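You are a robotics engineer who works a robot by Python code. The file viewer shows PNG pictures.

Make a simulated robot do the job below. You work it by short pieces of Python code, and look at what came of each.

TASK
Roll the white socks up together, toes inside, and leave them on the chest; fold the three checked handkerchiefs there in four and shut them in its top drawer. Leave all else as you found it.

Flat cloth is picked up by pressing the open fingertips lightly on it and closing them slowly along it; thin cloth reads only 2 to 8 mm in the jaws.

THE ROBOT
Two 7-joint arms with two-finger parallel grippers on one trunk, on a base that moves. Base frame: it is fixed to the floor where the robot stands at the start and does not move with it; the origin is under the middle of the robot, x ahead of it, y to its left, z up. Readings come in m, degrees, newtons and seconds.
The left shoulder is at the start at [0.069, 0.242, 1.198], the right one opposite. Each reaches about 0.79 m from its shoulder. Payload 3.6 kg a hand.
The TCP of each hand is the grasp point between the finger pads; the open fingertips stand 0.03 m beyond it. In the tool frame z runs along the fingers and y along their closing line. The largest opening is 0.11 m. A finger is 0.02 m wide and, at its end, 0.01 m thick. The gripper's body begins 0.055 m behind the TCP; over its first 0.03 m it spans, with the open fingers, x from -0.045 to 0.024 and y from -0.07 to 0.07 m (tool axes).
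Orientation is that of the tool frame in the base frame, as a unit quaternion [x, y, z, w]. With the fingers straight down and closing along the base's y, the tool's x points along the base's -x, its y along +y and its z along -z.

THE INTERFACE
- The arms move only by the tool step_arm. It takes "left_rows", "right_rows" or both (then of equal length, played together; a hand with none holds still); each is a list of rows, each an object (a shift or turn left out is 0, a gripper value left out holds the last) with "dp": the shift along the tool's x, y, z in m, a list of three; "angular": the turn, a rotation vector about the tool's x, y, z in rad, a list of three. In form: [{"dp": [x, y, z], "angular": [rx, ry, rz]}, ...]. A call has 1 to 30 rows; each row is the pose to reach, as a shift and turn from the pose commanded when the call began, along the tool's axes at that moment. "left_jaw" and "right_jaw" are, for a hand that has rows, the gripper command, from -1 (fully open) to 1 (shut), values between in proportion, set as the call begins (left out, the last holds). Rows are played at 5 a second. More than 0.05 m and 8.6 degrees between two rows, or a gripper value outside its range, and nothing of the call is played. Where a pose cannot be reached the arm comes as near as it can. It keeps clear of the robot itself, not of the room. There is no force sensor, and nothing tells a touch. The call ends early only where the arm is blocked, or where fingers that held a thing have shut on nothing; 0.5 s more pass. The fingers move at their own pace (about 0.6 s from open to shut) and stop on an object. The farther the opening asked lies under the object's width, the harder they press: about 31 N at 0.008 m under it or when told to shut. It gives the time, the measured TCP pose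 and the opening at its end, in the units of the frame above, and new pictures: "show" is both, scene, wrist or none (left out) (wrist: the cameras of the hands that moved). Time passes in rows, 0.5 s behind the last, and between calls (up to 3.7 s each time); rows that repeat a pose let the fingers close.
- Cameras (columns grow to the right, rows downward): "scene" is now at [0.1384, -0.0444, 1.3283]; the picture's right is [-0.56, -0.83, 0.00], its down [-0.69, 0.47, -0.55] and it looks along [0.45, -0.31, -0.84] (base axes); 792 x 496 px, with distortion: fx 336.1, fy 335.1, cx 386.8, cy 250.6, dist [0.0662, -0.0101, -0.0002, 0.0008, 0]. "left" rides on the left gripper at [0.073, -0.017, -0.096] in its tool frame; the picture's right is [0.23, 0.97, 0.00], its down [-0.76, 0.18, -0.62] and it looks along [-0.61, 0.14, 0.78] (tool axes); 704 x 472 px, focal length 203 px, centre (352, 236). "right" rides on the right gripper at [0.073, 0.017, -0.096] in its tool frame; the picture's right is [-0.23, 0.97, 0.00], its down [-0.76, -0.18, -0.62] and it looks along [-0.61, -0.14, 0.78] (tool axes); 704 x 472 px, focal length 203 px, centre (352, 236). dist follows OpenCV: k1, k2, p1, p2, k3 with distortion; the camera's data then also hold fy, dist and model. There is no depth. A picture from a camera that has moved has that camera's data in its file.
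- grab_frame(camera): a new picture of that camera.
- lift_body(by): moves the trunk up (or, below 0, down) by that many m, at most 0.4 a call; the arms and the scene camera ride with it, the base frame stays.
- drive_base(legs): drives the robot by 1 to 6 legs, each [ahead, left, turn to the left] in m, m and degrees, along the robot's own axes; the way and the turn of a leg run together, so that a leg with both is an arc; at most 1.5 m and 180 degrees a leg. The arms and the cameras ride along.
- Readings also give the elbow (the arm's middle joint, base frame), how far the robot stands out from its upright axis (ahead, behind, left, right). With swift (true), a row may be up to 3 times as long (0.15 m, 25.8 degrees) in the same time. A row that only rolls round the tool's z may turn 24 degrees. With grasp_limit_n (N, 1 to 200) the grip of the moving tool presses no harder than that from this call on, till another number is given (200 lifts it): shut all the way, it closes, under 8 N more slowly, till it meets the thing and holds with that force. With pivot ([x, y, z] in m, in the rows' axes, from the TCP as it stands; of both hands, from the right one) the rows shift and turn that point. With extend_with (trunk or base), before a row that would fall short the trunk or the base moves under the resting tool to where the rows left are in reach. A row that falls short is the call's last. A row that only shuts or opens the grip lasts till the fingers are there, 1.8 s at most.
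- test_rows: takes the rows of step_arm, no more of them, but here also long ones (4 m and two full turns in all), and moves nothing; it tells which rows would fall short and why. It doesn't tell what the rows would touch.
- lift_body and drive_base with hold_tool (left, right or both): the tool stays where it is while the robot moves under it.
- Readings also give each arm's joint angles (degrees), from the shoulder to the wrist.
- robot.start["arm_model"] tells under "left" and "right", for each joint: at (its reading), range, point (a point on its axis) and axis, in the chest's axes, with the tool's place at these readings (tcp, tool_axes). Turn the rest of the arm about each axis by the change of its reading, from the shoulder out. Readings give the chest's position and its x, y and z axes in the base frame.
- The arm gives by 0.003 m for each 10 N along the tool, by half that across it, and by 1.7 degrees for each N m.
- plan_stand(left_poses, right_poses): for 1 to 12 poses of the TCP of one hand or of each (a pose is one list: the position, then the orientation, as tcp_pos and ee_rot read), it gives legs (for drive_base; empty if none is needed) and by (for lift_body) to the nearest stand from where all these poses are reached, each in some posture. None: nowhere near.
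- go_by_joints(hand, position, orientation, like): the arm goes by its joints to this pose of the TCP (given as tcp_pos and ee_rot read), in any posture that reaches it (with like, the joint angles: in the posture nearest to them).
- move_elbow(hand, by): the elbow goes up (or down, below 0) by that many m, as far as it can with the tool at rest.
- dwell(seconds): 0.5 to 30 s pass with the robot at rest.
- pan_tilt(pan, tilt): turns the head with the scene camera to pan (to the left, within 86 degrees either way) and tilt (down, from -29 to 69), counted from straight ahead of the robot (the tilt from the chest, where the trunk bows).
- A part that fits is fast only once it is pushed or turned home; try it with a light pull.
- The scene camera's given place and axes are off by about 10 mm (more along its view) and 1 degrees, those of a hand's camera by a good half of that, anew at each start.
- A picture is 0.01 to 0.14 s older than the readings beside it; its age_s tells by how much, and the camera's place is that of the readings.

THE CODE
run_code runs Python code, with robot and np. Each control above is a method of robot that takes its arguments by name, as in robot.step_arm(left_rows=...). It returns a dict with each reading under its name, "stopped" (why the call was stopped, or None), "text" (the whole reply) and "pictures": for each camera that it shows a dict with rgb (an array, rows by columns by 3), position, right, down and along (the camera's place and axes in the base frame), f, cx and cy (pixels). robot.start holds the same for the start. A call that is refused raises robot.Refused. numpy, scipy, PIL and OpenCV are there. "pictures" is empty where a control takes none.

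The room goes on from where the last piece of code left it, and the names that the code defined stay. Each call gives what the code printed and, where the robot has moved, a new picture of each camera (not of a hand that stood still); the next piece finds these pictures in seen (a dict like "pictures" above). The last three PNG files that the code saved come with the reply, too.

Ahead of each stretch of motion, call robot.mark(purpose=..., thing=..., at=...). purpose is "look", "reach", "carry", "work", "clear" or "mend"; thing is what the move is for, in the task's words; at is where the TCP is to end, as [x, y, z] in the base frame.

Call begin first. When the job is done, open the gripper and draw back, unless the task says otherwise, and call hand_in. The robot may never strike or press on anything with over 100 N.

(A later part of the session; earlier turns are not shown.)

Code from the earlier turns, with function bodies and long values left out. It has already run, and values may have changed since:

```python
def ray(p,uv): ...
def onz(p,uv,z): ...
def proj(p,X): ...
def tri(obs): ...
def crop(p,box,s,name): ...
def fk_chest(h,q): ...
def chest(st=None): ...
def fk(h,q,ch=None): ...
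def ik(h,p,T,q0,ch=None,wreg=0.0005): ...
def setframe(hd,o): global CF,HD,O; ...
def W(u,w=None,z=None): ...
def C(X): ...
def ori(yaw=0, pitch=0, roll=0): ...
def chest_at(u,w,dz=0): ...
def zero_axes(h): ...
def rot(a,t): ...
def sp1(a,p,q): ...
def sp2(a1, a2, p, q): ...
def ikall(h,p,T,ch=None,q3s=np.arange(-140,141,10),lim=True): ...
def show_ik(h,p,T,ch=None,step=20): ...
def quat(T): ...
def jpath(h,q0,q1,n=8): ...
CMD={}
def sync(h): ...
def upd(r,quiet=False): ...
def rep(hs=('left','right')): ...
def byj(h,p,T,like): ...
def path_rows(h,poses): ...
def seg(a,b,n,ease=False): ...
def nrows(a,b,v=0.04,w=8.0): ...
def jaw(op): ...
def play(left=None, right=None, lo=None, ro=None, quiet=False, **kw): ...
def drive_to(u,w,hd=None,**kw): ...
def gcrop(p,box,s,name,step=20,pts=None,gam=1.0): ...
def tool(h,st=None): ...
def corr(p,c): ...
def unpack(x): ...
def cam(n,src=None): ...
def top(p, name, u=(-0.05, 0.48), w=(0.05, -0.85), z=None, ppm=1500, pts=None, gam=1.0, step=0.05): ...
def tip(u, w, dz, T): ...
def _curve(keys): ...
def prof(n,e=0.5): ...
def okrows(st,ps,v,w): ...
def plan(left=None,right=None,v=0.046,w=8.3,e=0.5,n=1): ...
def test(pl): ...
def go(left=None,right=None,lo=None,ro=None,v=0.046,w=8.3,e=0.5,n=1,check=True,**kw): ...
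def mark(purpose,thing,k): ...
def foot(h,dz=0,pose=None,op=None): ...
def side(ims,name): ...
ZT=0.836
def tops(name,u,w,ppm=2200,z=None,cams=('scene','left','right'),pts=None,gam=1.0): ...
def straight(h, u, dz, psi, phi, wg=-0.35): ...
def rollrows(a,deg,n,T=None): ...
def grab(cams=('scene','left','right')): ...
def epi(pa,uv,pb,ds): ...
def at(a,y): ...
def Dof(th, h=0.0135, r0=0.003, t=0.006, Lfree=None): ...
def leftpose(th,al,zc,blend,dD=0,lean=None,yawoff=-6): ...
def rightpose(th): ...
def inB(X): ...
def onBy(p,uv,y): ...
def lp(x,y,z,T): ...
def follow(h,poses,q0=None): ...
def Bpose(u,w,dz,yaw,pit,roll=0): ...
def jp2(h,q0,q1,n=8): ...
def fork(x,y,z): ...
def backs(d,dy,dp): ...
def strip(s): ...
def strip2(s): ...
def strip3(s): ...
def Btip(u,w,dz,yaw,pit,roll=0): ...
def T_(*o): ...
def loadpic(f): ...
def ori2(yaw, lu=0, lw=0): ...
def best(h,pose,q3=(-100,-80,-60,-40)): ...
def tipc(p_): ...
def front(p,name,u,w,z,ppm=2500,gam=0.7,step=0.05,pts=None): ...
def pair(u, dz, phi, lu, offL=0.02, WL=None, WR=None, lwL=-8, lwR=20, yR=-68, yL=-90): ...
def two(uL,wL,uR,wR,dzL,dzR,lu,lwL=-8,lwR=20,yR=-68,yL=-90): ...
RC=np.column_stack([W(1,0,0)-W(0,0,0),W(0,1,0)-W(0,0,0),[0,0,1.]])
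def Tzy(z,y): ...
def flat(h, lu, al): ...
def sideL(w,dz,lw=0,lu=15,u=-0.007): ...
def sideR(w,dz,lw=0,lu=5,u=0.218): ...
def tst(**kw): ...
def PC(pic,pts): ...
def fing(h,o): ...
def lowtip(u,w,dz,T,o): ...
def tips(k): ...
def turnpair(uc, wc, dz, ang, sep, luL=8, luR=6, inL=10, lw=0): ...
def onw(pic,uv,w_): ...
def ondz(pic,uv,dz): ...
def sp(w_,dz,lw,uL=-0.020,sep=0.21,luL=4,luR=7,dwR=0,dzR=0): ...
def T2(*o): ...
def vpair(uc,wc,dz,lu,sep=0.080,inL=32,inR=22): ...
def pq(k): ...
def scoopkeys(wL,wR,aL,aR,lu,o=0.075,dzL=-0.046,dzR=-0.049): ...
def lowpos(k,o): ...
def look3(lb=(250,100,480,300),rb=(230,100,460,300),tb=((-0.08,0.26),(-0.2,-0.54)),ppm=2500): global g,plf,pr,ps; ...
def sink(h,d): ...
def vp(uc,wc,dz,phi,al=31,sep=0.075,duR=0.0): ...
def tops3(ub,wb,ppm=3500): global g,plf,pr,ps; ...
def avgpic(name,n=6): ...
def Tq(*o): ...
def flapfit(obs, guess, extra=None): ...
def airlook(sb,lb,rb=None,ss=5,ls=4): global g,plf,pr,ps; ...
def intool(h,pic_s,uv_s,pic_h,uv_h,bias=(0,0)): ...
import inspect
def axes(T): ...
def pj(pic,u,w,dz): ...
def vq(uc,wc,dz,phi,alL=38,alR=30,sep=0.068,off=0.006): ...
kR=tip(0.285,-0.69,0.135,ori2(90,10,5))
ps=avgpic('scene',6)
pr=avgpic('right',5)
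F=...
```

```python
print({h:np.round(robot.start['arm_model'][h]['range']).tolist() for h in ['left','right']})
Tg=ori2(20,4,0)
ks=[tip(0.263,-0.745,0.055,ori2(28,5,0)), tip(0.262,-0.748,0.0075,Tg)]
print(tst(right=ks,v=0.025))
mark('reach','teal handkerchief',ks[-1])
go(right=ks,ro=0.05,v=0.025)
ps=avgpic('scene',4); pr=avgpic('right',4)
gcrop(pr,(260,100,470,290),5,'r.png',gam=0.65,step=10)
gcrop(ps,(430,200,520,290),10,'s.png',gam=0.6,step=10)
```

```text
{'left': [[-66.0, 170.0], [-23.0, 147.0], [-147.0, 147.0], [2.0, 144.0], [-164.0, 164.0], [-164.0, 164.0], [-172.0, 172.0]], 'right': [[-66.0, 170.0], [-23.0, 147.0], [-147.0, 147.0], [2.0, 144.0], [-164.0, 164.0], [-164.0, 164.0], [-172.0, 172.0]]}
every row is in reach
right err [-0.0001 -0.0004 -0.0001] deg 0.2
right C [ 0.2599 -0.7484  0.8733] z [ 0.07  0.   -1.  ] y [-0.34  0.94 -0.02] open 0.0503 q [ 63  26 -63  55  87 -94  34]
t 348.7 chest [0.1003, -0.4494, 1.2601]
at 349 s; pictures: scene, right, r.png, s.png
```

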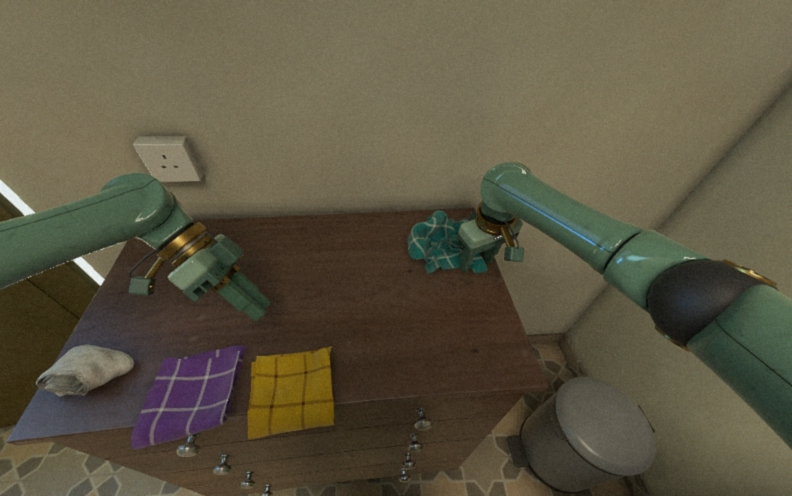

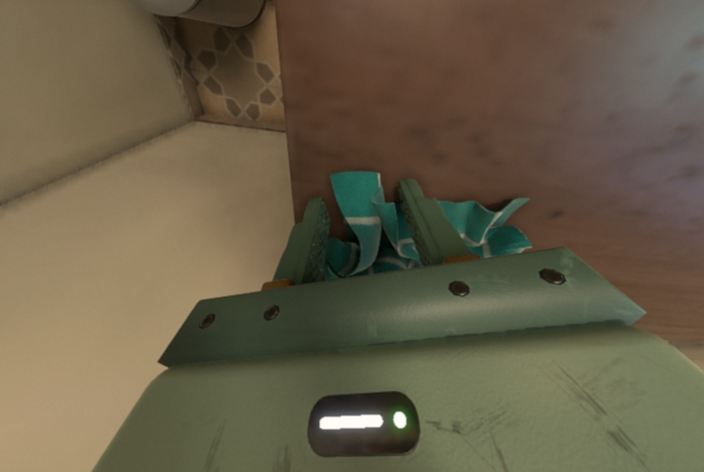

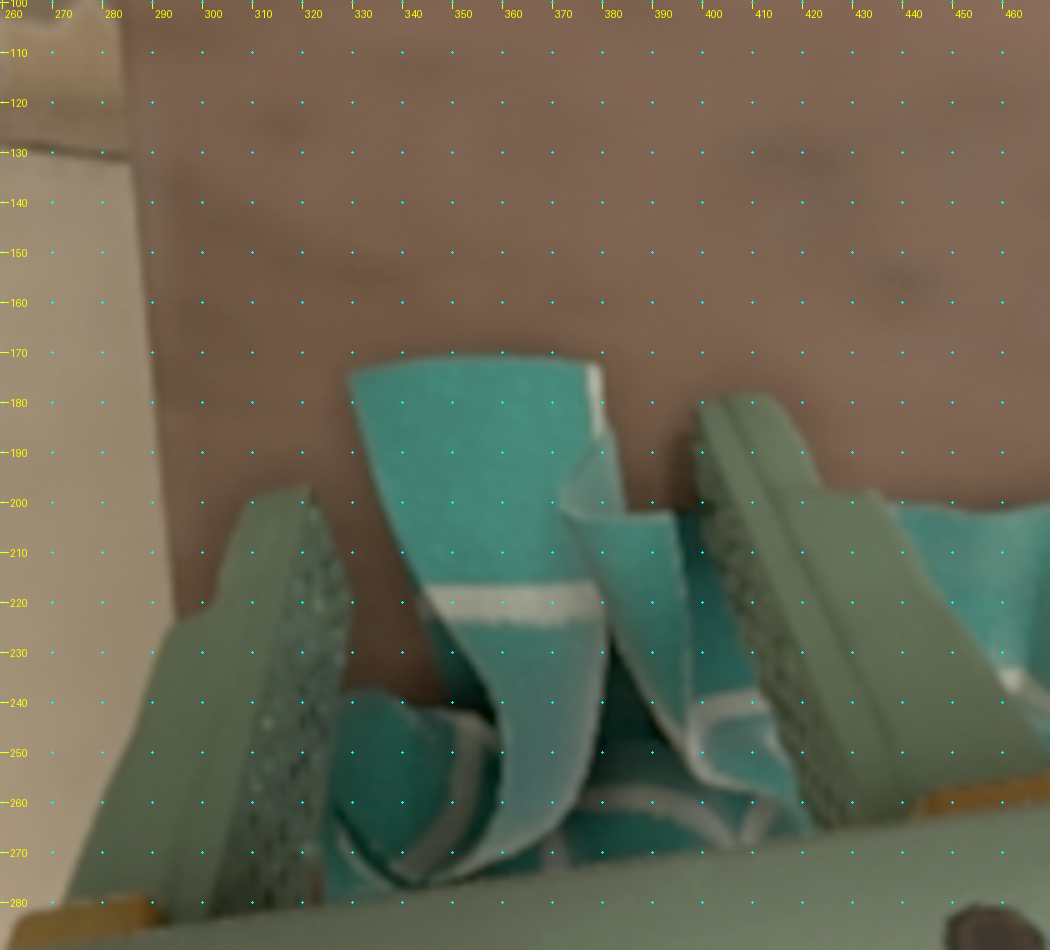

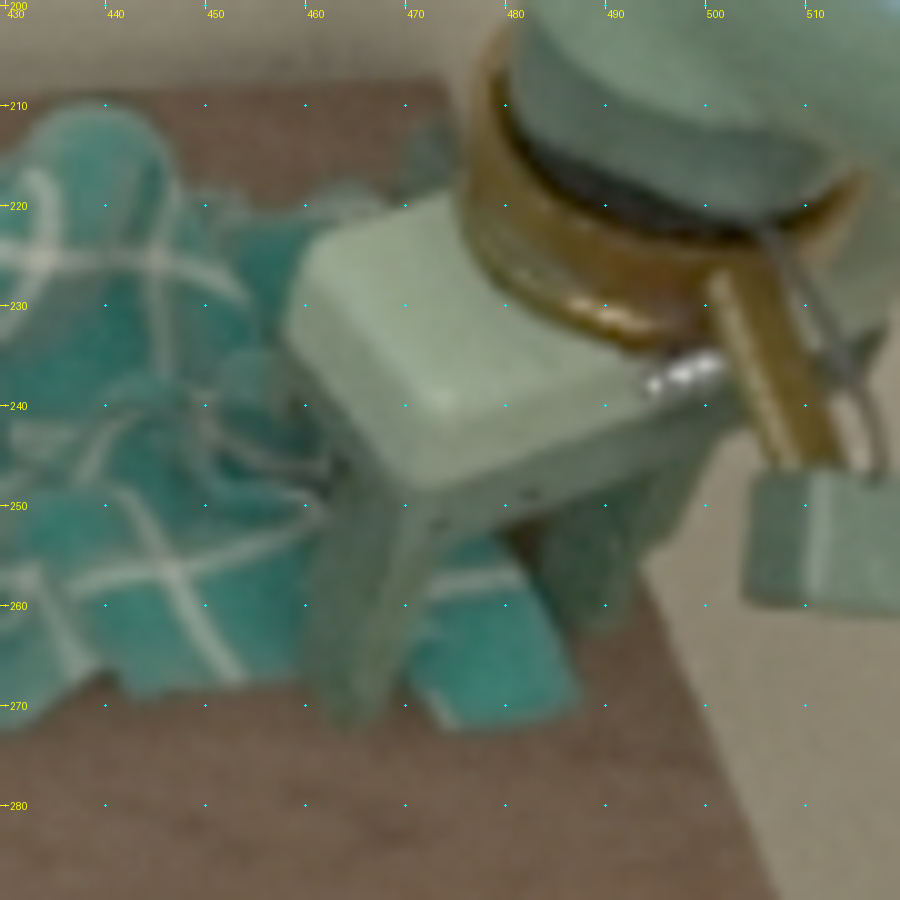

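```python
k0=CMD['right']
pl=plan(right=[tip(0.262,-0.748,0.0078,Tg)],e=0)
play(None,pl['right']+[pl['right'][-1]]*4,ro=0,grasp_limit_n=25)
B=-0.492
ksR=[tip(0.275,-0.72,0.12,ori2(25,6,4)), tip(0.24,-0.66,0.29,ori(40,15)), tip(0.17,-0.56,0.44,ori(60,25))]
ksL=[tip(0.125,-0.345,0.11,ori2(-92,-15,-40)), tip(0.125,-0.35,0.16,ori(-96,58)), tip(0.125,-0.36,0.21,ori(-100,72))]
for k in ksR+ksL: print(axes(k[1]))
print(tst(left=ksL,right=ksR,v=0.035))
pr=avgpic('right',3); gcrop(pr,(260,100,470,290),5,'r.png',gam=0.65,step=10)
```

```text
right err [-0.     -0.0005  0.0005] deg 0.2
right C [ 0.2599 -0.7485  0.8742] z [ 0.07  0.   -1.  ] y [-0.34  0.94 -0.02] open 0.0029 q [ 63  26 -63  56  87 -94  34]
t 351.1 chest [0.1002, -0.4491, 1.2601]
('x', array([-0.9 , -0.42, -0.12]), 'y', array([-0.43,  0.9 ,  0.02]), 'z', array([ 0.1 ,  0.07, -0.99]))
('x', array([-0.74, -0.62, -0.26]), 'y', array([-0.64,  0.77,  0.  ]), 'z', array([ 0.2 ,  0.17, -0.97]))
('x', array([-0.45, -0.78, -0.42]), 'y', array([-0.87,  0.5 ,  0.  ]), 'z', array([ 0.21,  0.37, -0.91]))
('x', array([-0.13,  0.77, -0.63]), 'y', array([ 0.97, -0.03, -0.24]), 'z', array([-0.2 , -0.64, -0.74]))
('x', array([ 0.06,  0.53, -0.85]), 'y', array([ 0.99, -0.1 ,  0.  ]), 'z', array([-0.09, -0.84, -0.53]))
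('x', array([ 0.05,  0.3 , -0.95]), 'y', array([ 0.98, -0.17,  0.  ]), 'z', array([-0.17, -0.94, -0.31]))
every row is in reach
at 351 s; pictures: scene, right, r.png
```

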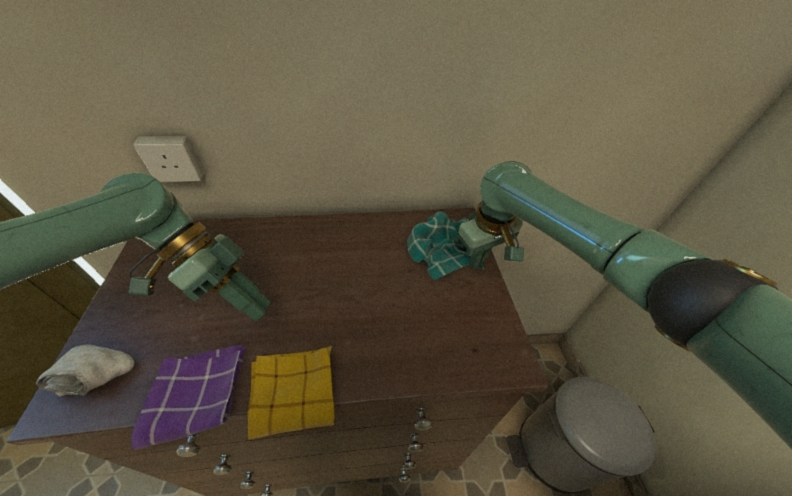

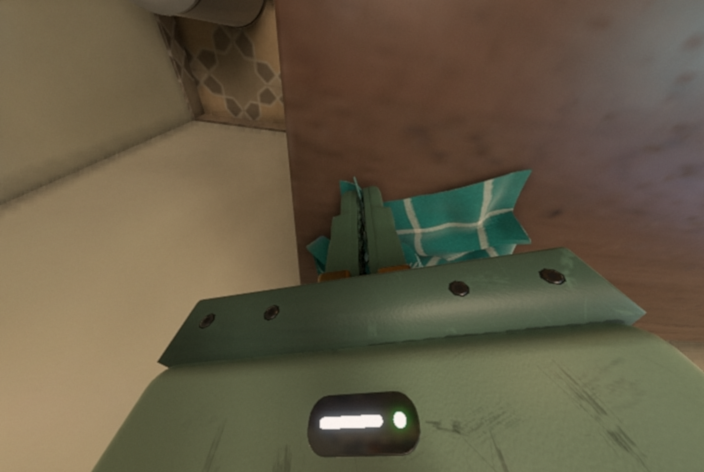

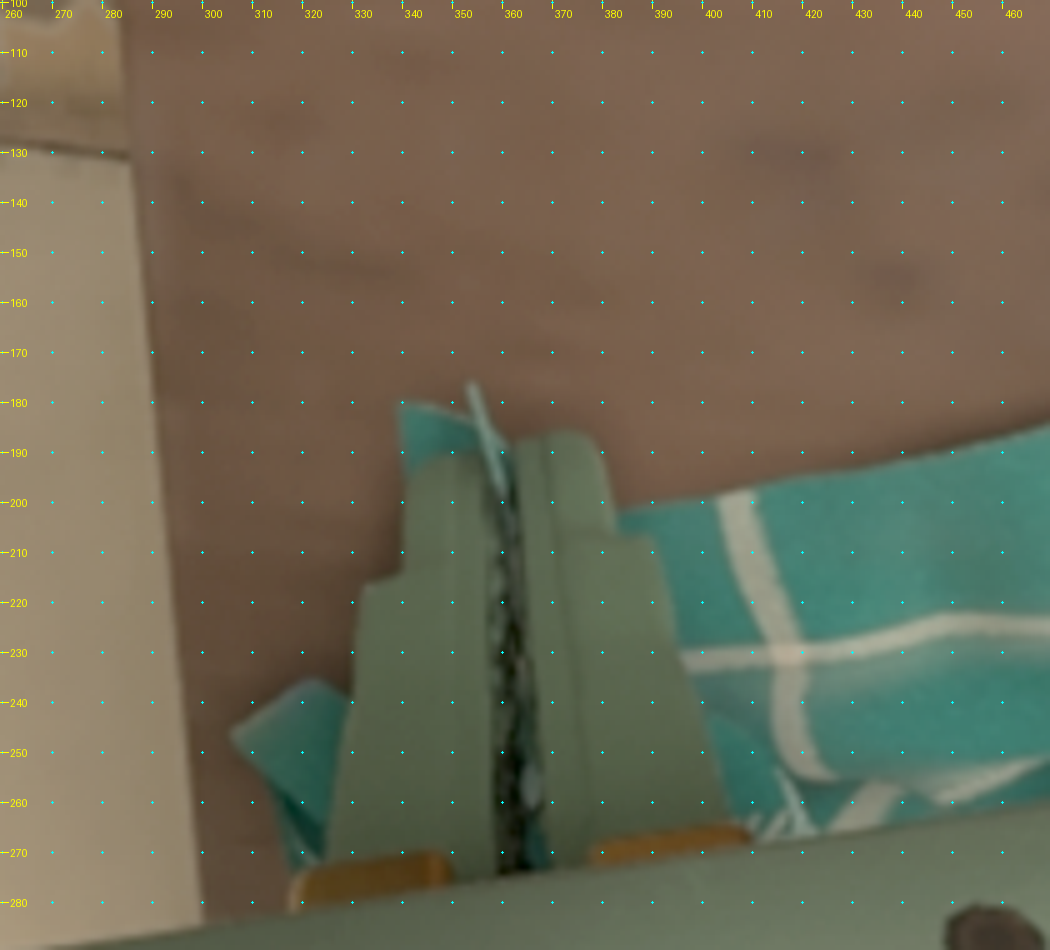

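```python
mark('carry','teal handkerchief',ksR[-1])
go(left=ksL,right=ksR,v=0.035,lo=0.03)
```

```text
left err [-0.0005 -0.0005  0.    ] deg 0.1
right err [ 0.0003 -0.0002 -0.0004] deg 0.3
left C [ 0.1294 -0.3324  1.0553] z [-0.17 -0.94 -0.31] y [ 0.98 -0.17 -0.  ] open 0.0302 q [ 56  50 -58  88 161 -82 -61]
right C [ 0.164  -0.5712  1.3028] z [ 0.21  0.36 -0.91] y [-0.86  0.5   0.  ] open 0.0029 q [ 102   26  -58   90  138 -124   51]
t 355.2 chest [0.1005, -0.4491, 1.2595]
at 355 s; pictures: scene, right, left
```

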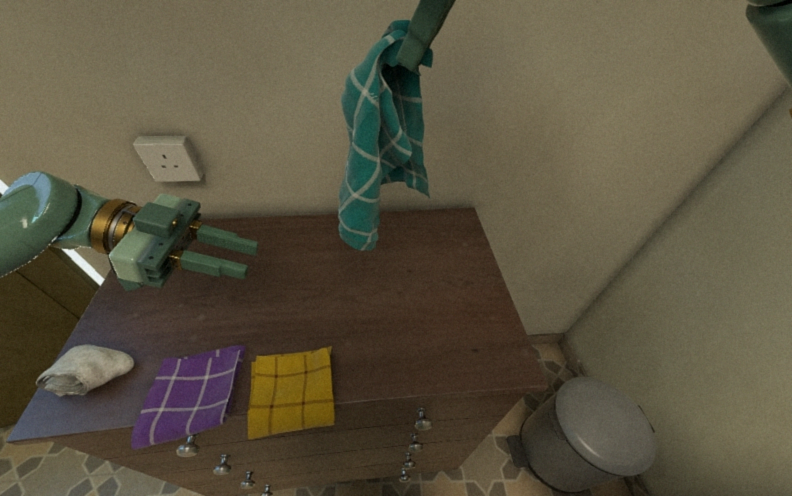

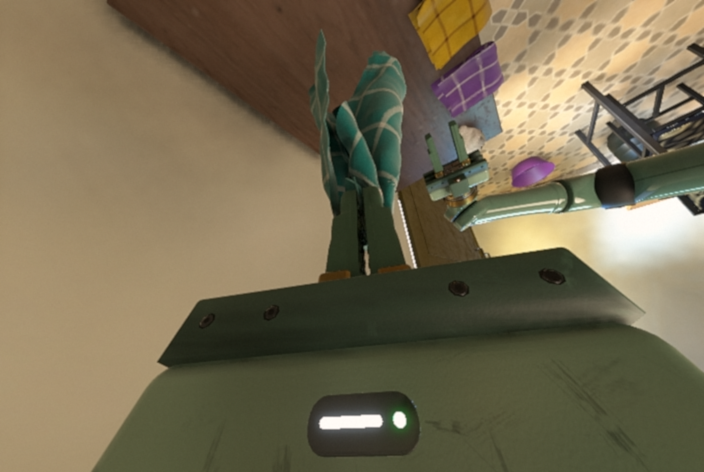

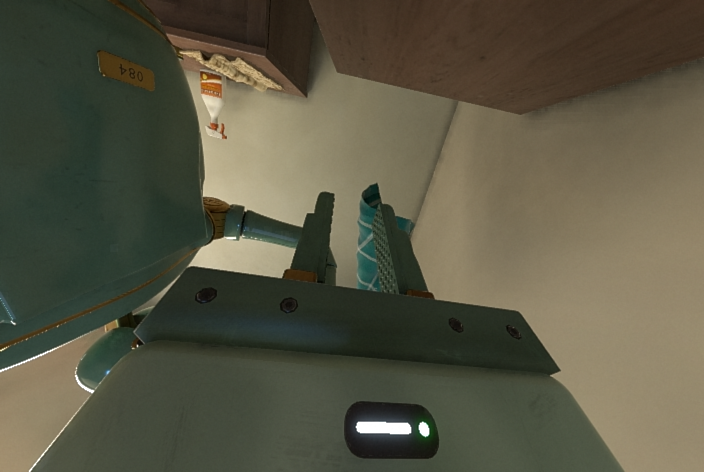

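```python
ps=avgpic('scene',4); plf=avgpic('left',4); pr=avgpic('right',2)
front(ps,'t1.png',0.17,(-0.40,-0.72),(0.08,0.50),ppm=2400)
gcrop(plf,(200,100,520,320),3.5,'l.png',gam=0.7)
```

```text
at 357 s; pictures: t1.png, l.png
```

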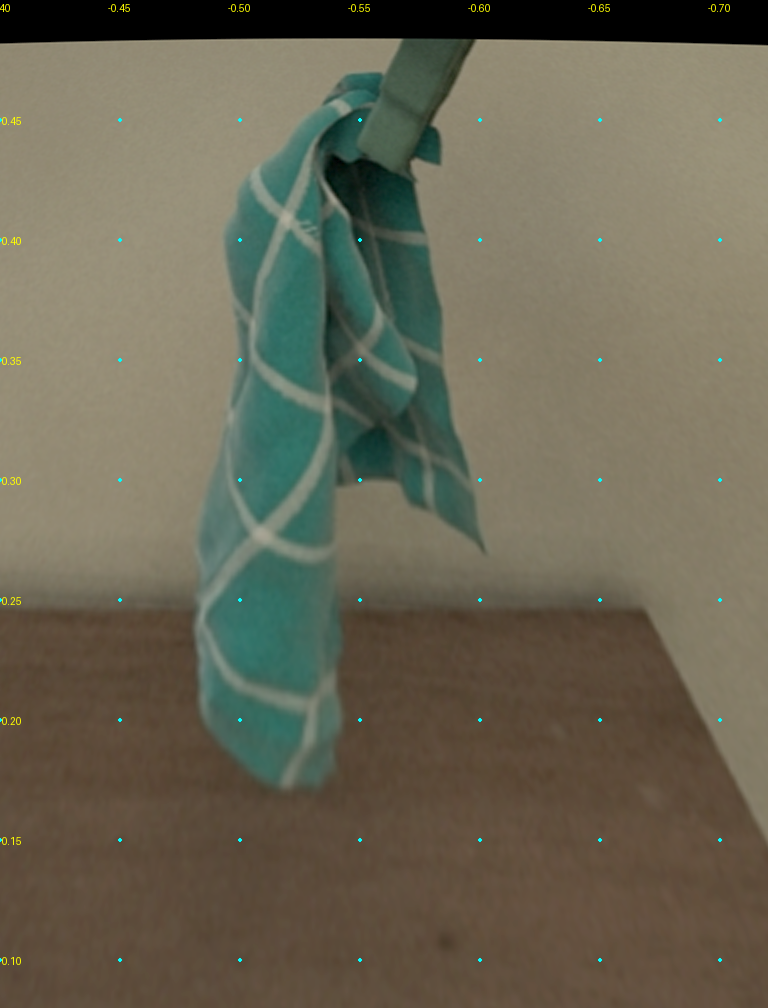

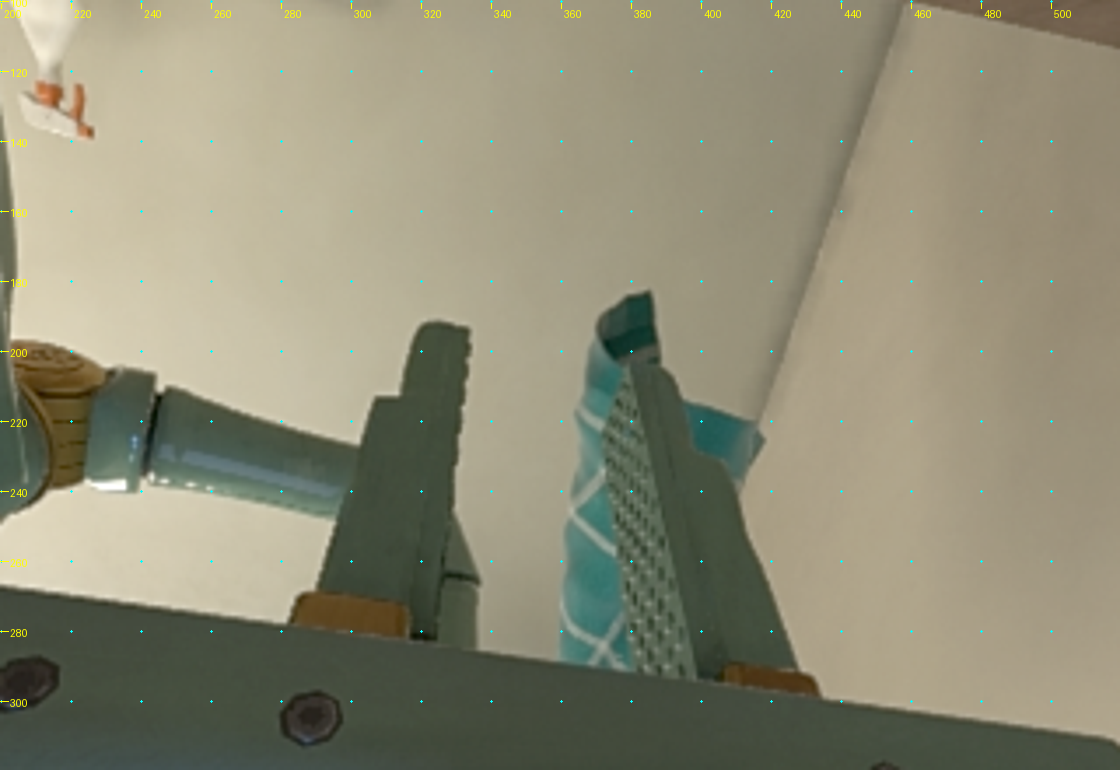

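```python
ps=avgpic('scene',5); plf=avgpic('left',4); pr=avgpic('right',4)
gcrop(ps,(325,10,450,260),4.4,'s.png',gam=0.65,step=10)
gcrop(pr,(295,20,415,225),5.2,'r.png',gam=0.65,step=10)
gcrop(plf,(345,170,435,300),8,'l.png',gam=0.7,step=10)
```

```text
at 358 s; pictures: s.png, r.png, l.png
```

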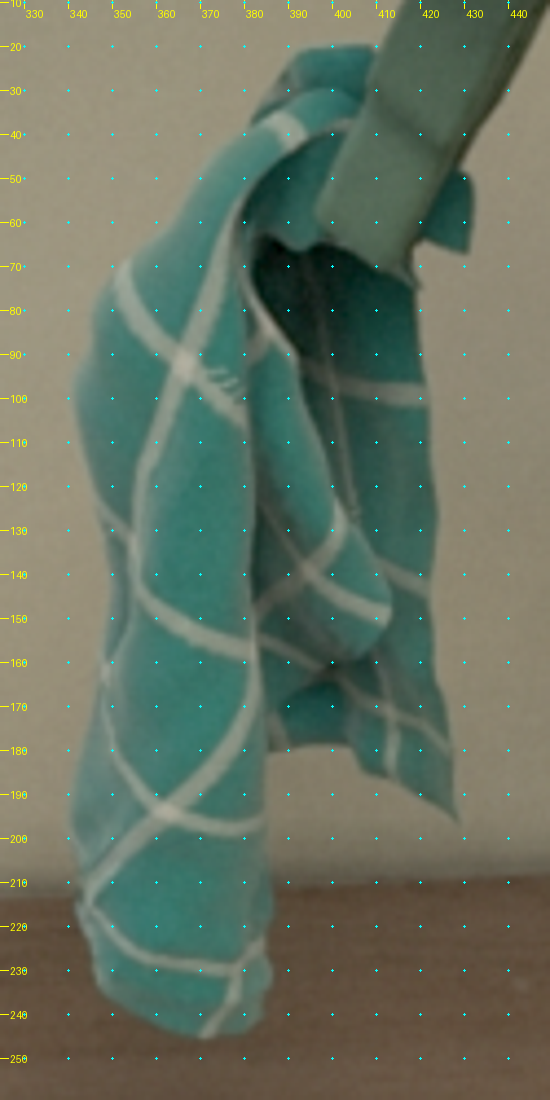

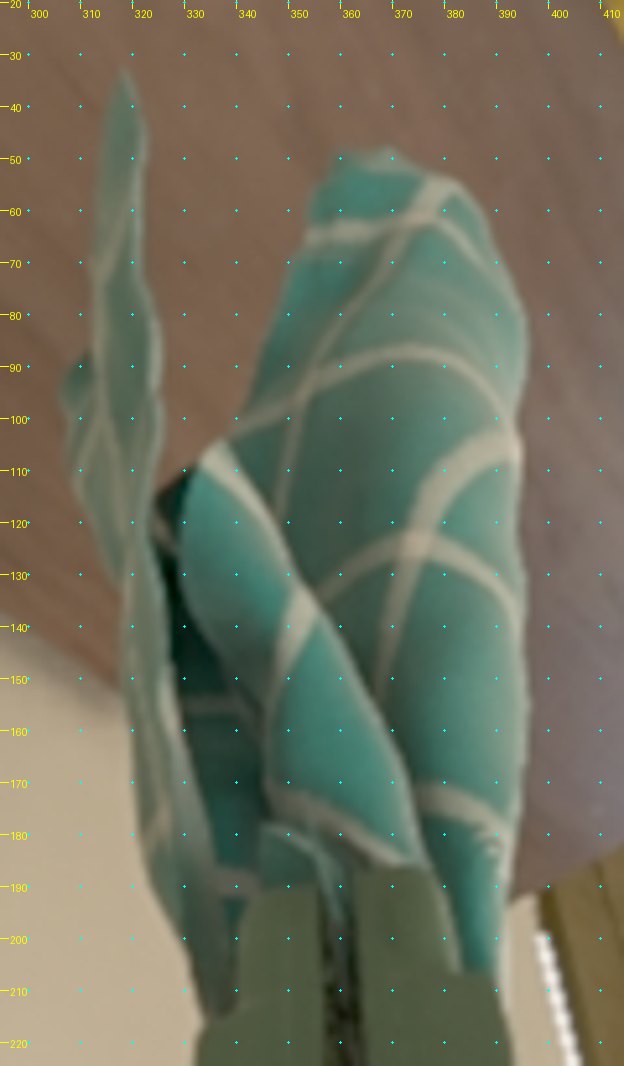

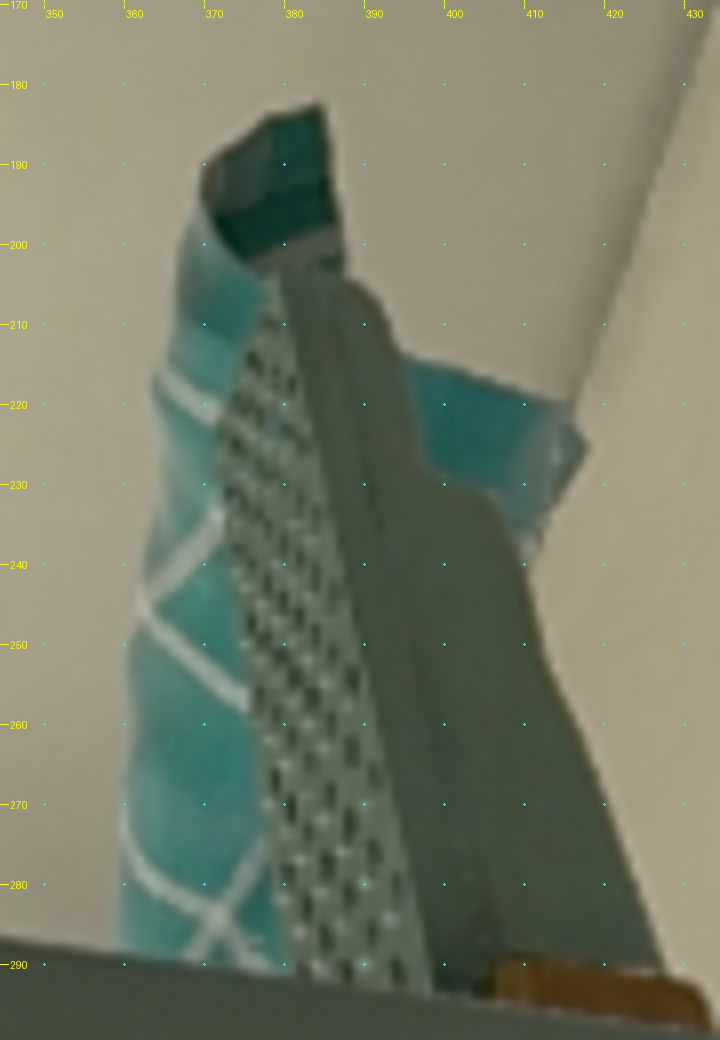

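```python
print('corner',Tq((ps,(429,197)),(pr,(318.5,33))))
print('x',Tq((ps,(413,172)),(pr,(314,97))))
print('x alt',Tq((ps,(413,172)),(pr,(313.5,73))))
print('hem s1',Tq((ps,(426.5,180)),(pr,(321,56))))
print('bot s1',Tq((ps,(413.5,187)),(pr,(313,73))))
print('bulge',Tq((ps,(405,184)),(plf,(418,225))), Tq((ps,(405,184)),(pr,(307,92))))
print('hem s3',Tq((ps,(421.5,100)),(pr,(324,178))))
print('lobe x',Tq((ps,(362,194)),(pr,(392,105))), Tq((ps,(362,194)),(plf,(362,245))))
print('lobe x2',Tq((ps,(378,230)),(pr,(376,61))))
print('mid flap',Tq((ps,(413,149)),(pr,(334,106))))
for uv in [(429,197),(413,172),(413.5,187)]:
    pass
X=Tq((ps,(429,197)),(pr,(318.5,33)))[0]
print(proj(plf,W(X[0],X[1],ZT+X[2])))
```

```text
corner (array([ 0.164, -0.6  ,  0.273]), array([0.2, 0.5]))
x (array([ 0.2  , -0.578,  0.292]), array([3. , 4.9]))
x alt (array([ 0.188, -0.584,  0.294]), array([3.8, 6.8]))
hem s1 (array([ 0.169, -0.594,  0.298]), array([0.3, 0.6]))
bot s1 (array([ 0.194, -0.583,  0.269]), array([0.6, 1. ]))
bulge (array([ 0.228, -0.575,  0.253]), array([3.1, 2.6])) (array([ 0.217, -0.574,  0.258]), array([1.3, 2. ]))
hem s3 (array([ 0.193, -0.576,  0.399]), array([ 9.5, 13.2]))
lobe x (array([ 0.147, -0.51 ,  0.297]), array([0.2, 0.3])) (array([ 0.143, -0.511,  0.296]), array([2.4, 1.9]))
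lobe x2 (array([ 0.144, -0.529,  0.236]), array([0.3, 0.4]))
mid flap (array([ 0.176, -0.574,  0.339]), array([0.2, 0.3]))
[[378.4999 221.135 ]]
at 358 s; pictures: none, as the robot has not moved
```

```python
ksR=[tip(0.185,-0.535,0.44,ori(18,25)), tip(0.195,-0.51,0.44,ori(-25,25))]
TLg=ori(-55,78)
zc=RC.T@TLg[:,2]; xc=RC.T@TLg[:,0]
cor=np.array([0.155,-0.5075,0.273])
pre=cor-0.045*zc-0.011*xc
print(zc,xc,pre)
ksL=[tip(0.115,-0.42,0.26,ori(-78,75)), tip(*pre,TLg)]
print(tst(left=ksL,right=ksR,v=0.03))
grip=cor+0.02*zc-0.011*xc
print(tst(left=ksL+[tip(*grip,TLg),tip(0.16,-0.50,0.36,ori(-70,52)),tip(0.16,-0.53,0.42,ori(-85,28))],right=ksR+[ksR[-1],tip(0.19,-0.60,0.41,ori(10,30)),tip(0.18,-0.67,0.33,ori(50,40))],v=0.06,w=16))
```

```text
[ 0.561  -0.8013 -0.2079] [-0.1193  0.1703 -0.9781] [ 0.1311 -0.4733  0.2931]
every row is in reach
every row is in reach
at 358 s; pictures: scene
```

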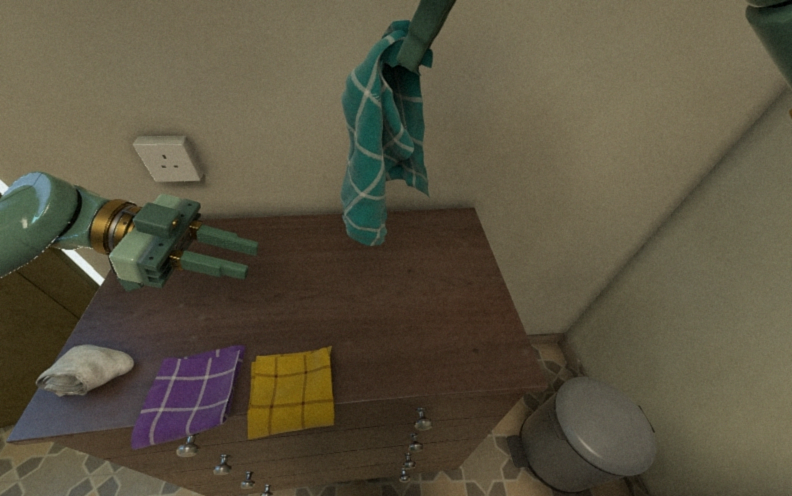

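```python
mark('reach','teal handkerchief: first corner',ksL[-1])
go(left=ksL,right=ksR,v=0.03,w=7)
```

```text
left err [-0.0003 -0.0003 -0.0007] deg 0.2
right err [ 0.0001 -0.0009 -0.0005] deg 0.3
left C [ 0.1139 -0.4496  1.1347] z [ 0.56 -0.8  -0.21] y [ 0.82  0.58 -0.  ] open 0.0302 q [ 47  46 -54 132  46 -40  38]
right C [ 0.1836 -0.5056  1.3027] z [ 0.39 -0.18 -0.9 ] y [ 0.42  0.91 -0.  ] open 0.0029 q [ 127    4  -94   74  138 -123  134]
t 361.2 chest [0.1005, -0.4492, 1.2596]
at 361 s; pictures: scene, right, left
```

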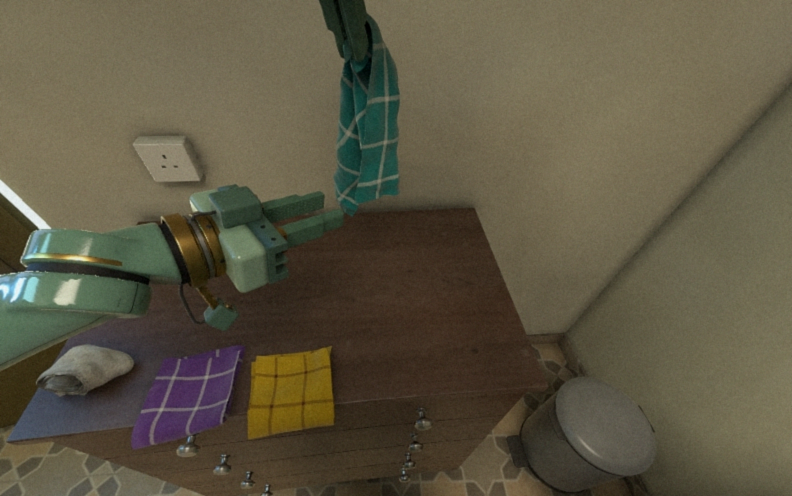

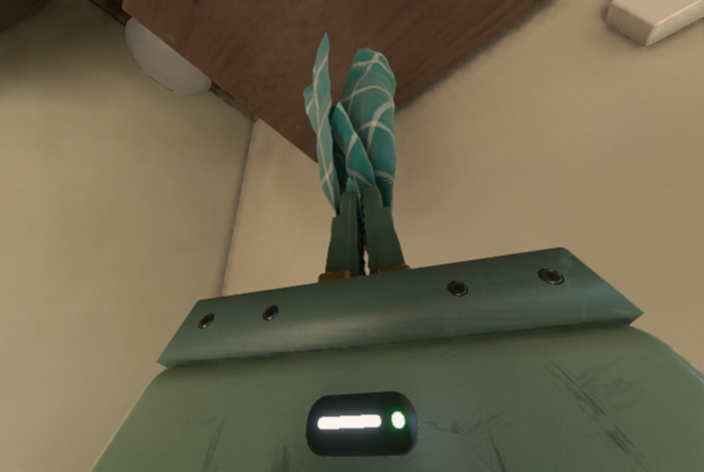

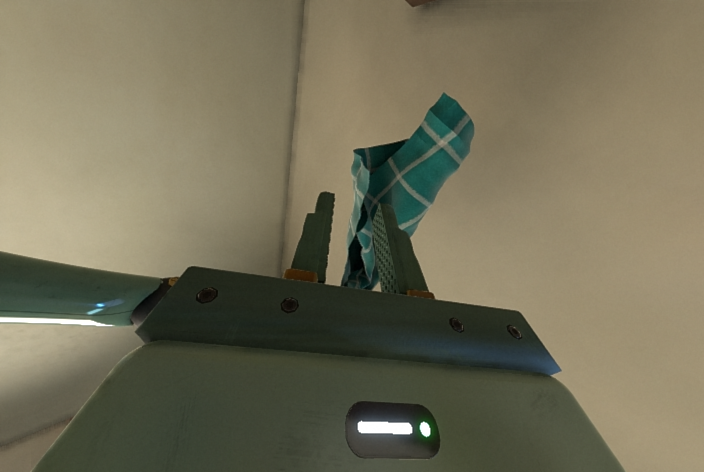

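```python
ps=avgpic('scene',4); plf=avgpic('left',4); pr=avgpic('right',3)
gcrop(ps,(260,20,420,250),4.4,'s.png',gam=0.65,step=10)
gcrop(pr,(295,20,415,225),5,'r.png',gam=0.65,step=10)
gcrop(plf,(290,120,450,300),5.5,'l.png',gam=0.7,step=10)
```

```text
at 362 s; pictures: s.png, r.png, l.png
```

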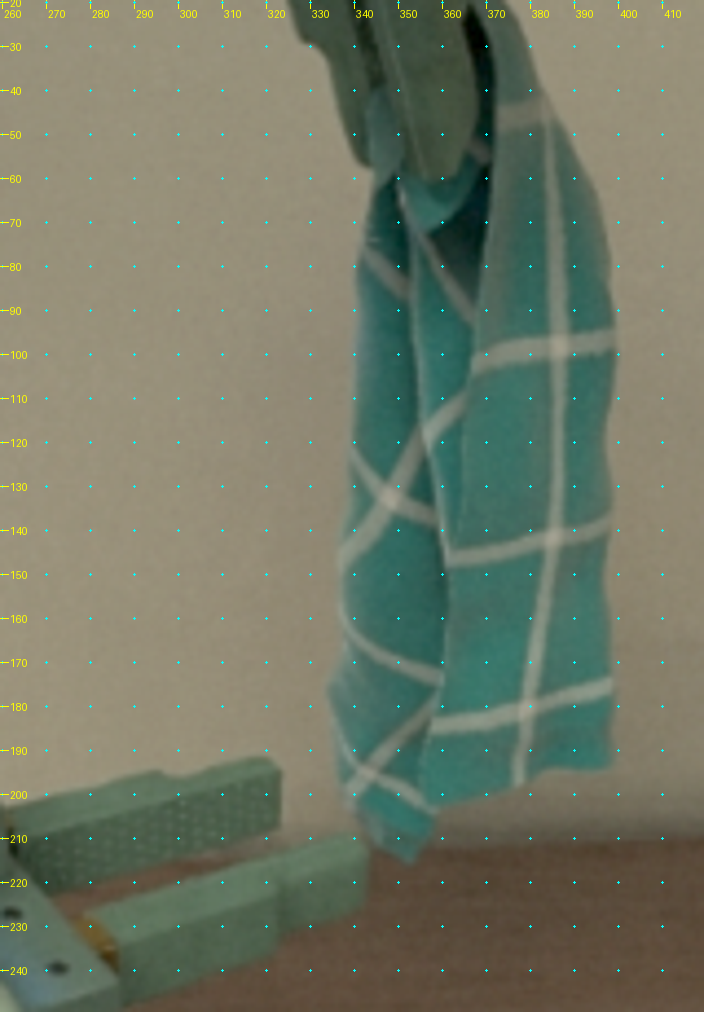

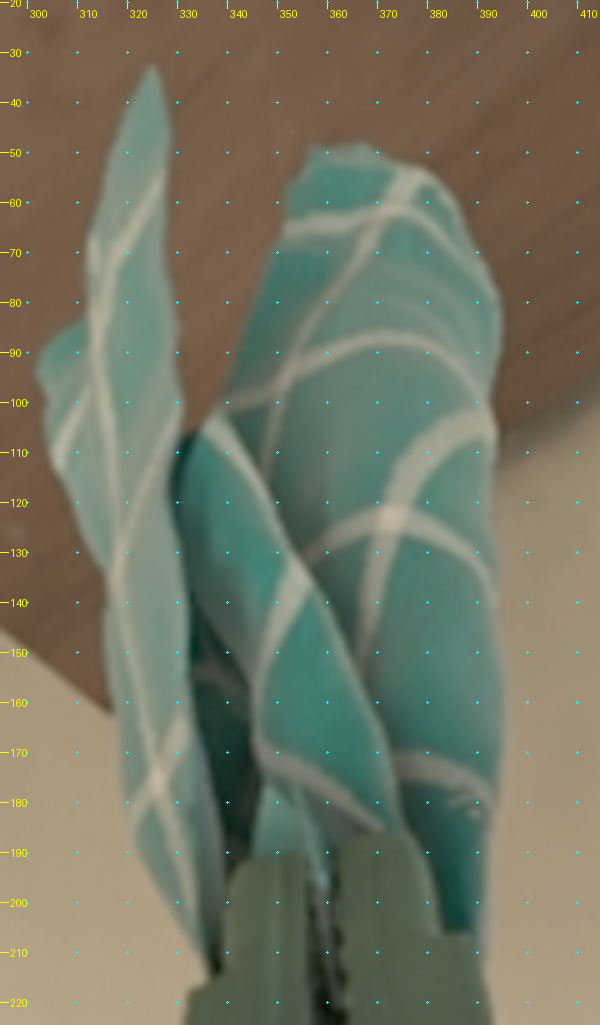

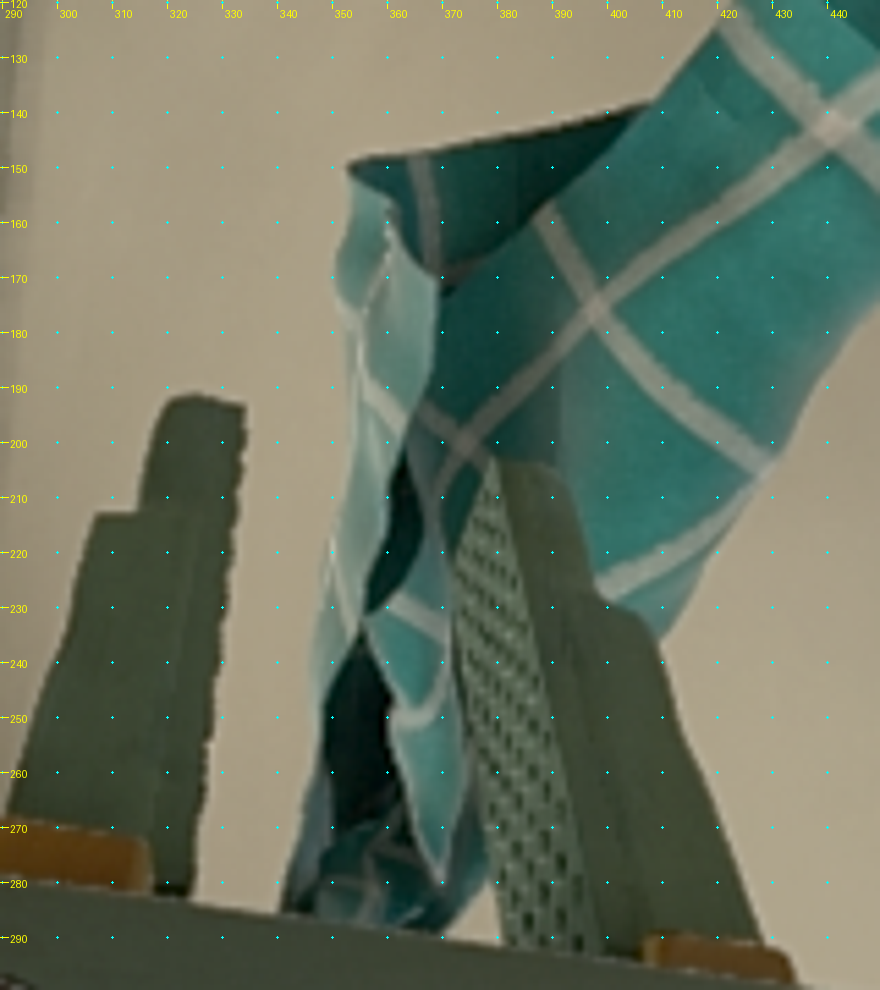

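```python
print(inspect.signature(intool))
def inT(h,X):
    p,T=CMD[h]; t=W(*(tips(CMD[h])+np.array([0,0,ZT])))
    return np.round(T.T@(W(X[0],X[1],ZT+X[2])-t),4)
for n,o in {'corner':[(ps,(355.5,202.5)),(plf,(369,170)),(pr,(325,33))],'corner sl':[(ps,(355.5,202.5)),(plf,(369,170))],'hem s1':[(ps,(358,184.5)),(plf,(363.5,196))],'bot s1':[(ps,(377,197.5)),(plf,(360.5,157))],'x':[(ps,(379.5,181)),(plf,(355,182))],'hem s2':[(ps,(361,146)),(plf,(355,233))]}.items():
    X,e=Tq(*o); print(n,X,e,inT('left',X))
```

```text
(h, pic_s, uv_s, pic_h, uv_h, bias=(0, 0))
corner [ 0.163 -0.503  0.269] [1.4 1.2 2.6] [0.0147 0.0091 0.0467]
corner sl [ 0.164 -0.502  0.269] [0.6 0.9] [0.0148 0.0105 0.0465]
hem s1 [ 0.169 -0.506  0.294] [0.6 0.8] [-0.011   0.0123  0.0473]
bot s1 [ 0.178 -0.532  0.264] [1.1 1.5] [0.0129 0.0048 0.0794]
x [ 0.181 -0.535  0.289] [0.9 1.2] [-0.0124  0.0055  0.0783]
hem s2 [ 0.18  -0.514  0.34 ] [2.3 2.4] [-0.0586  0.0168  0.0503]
at 362 s; pictures: none, as the robot has not moved
```

```python
def rel(h,dx,dy,dz):
    p,T=CMD[h]; return (p+T@np.array([dx,dy,dz]),T)
ks=[rel('left',0.003,0.009,0.03), rel('left',0.004,0.009,0.067)]
mark('reach','teal handkerchief: first corner',ks[-1])
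go(left=ks,v=0.018)
ps=avgpic('scene',2); plf=avgpic('left',2)
gcrop(ps,(290,150,420,250),7,'s.png',gam=0.65,step=10)
gcrop(plf,(290,140,450,300),5.5,'l.png',gam=0.7,step=10)
```

```text
left err [ 0.0001 -0.0005 -0.0001] deg 0.1
left C [ 0.1588 -0.4976  1.1174] z [ 0.56 -0.8  -0.21] y [ 0.82  0.57 -0.  ] open 0.0302 q [ 51  34 -58 119  44 -39  34]
t 363.1 chest [0.1003, -0.4492, 1.2596]
at 363 s; pictures: scene, left, s.png, l.png
```

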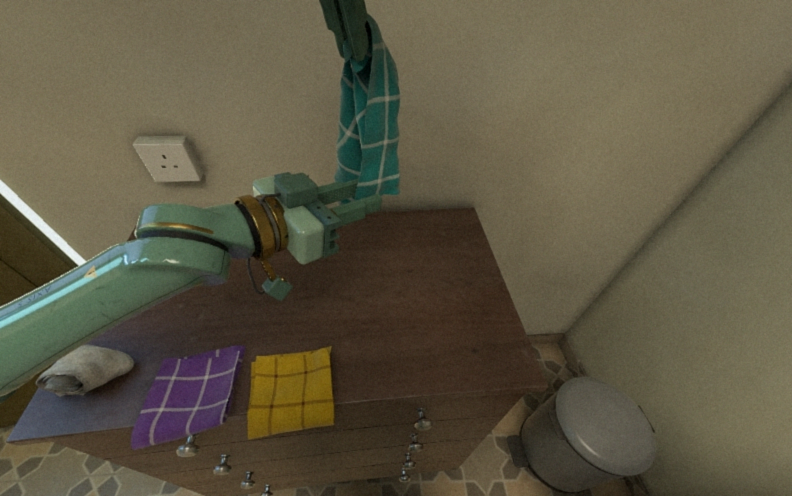

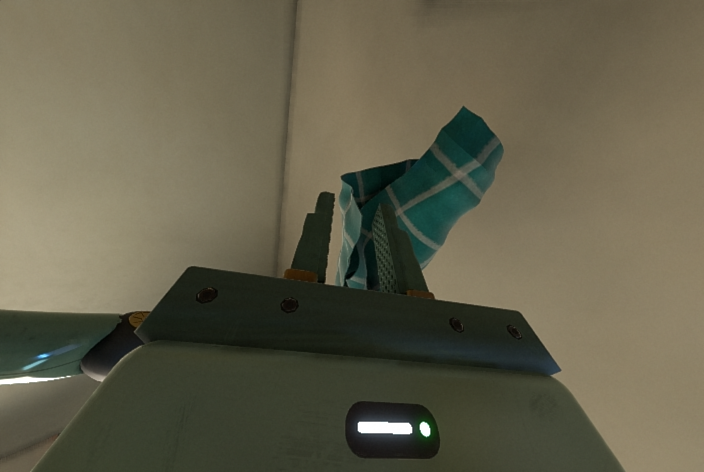

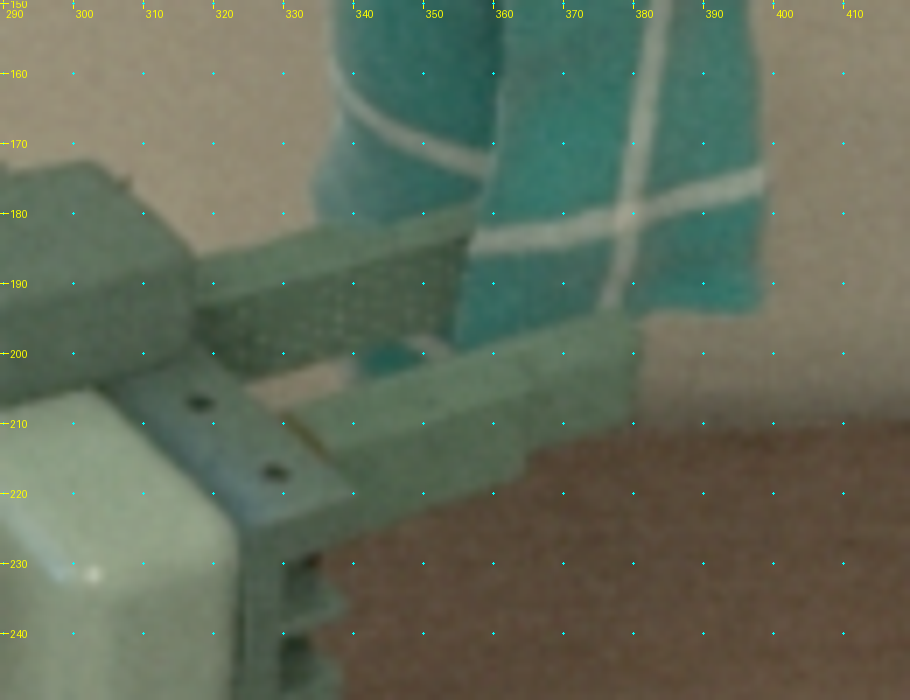

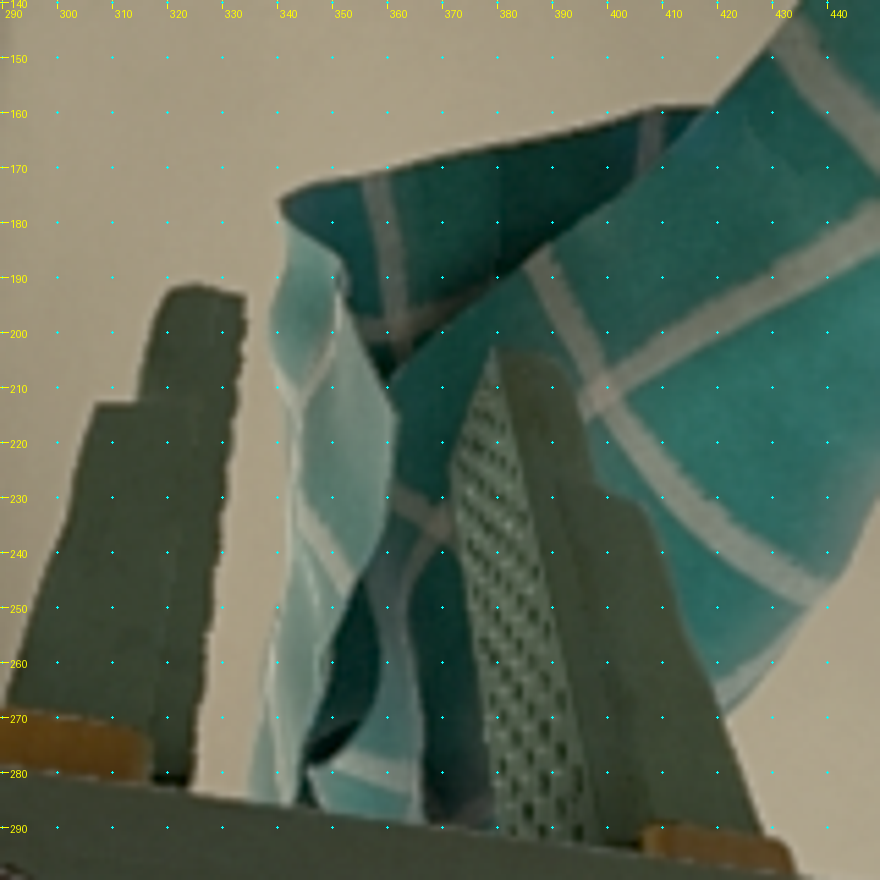

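```python
pl=plan(left=[rel('left',0,0.0003,0)],e=0)
play(pl['left']+[pl['left'][-1]]*4,None,lo=0,grasp_limit_n=25)
ksL=[tip(0.175,-0.505,0.305,ori(-48,68)), tip(0.17,-0.485,0.365,ori(-15,48)), tip(0.17,-0.495,0.43,ori(30,25))]
ksR=[tip(0.205,-0.575,0.425,ori(0,28)), tip(0.20,-0.625,0.375,ori(30,38)), tip(0.17,-0.595,0.33,ori(55,50))]
print(tst(left=ksL,right=ksR,v=0.03))
print(tst(left=ksL+[ksL[-1]],right=ksR+[tip(0.12,-0.66,0.27,ori(62,70))],v=0.05,w=12))
plf=avgpic('left',2); gcrop(plf,(290,140,450,300),5.5,'l.png',gam=0.7,step=10)
```

```text
left err [-0.0002 -0.     -0.0007] deg 0.2
left C [ 0.1587 -0.497   1.1168] z [ 0.56 -0.8  -0.21] y [ 0.82  0.57 -0.  ] open 0.0018 q [ 51  34 -58 119  44 -39  34]
t 365.0 chest [0.1004, -0.4492, 1.2596]
every row is in reach
every row is in reach
at 365 s; pictures: scene, left, l.png
```

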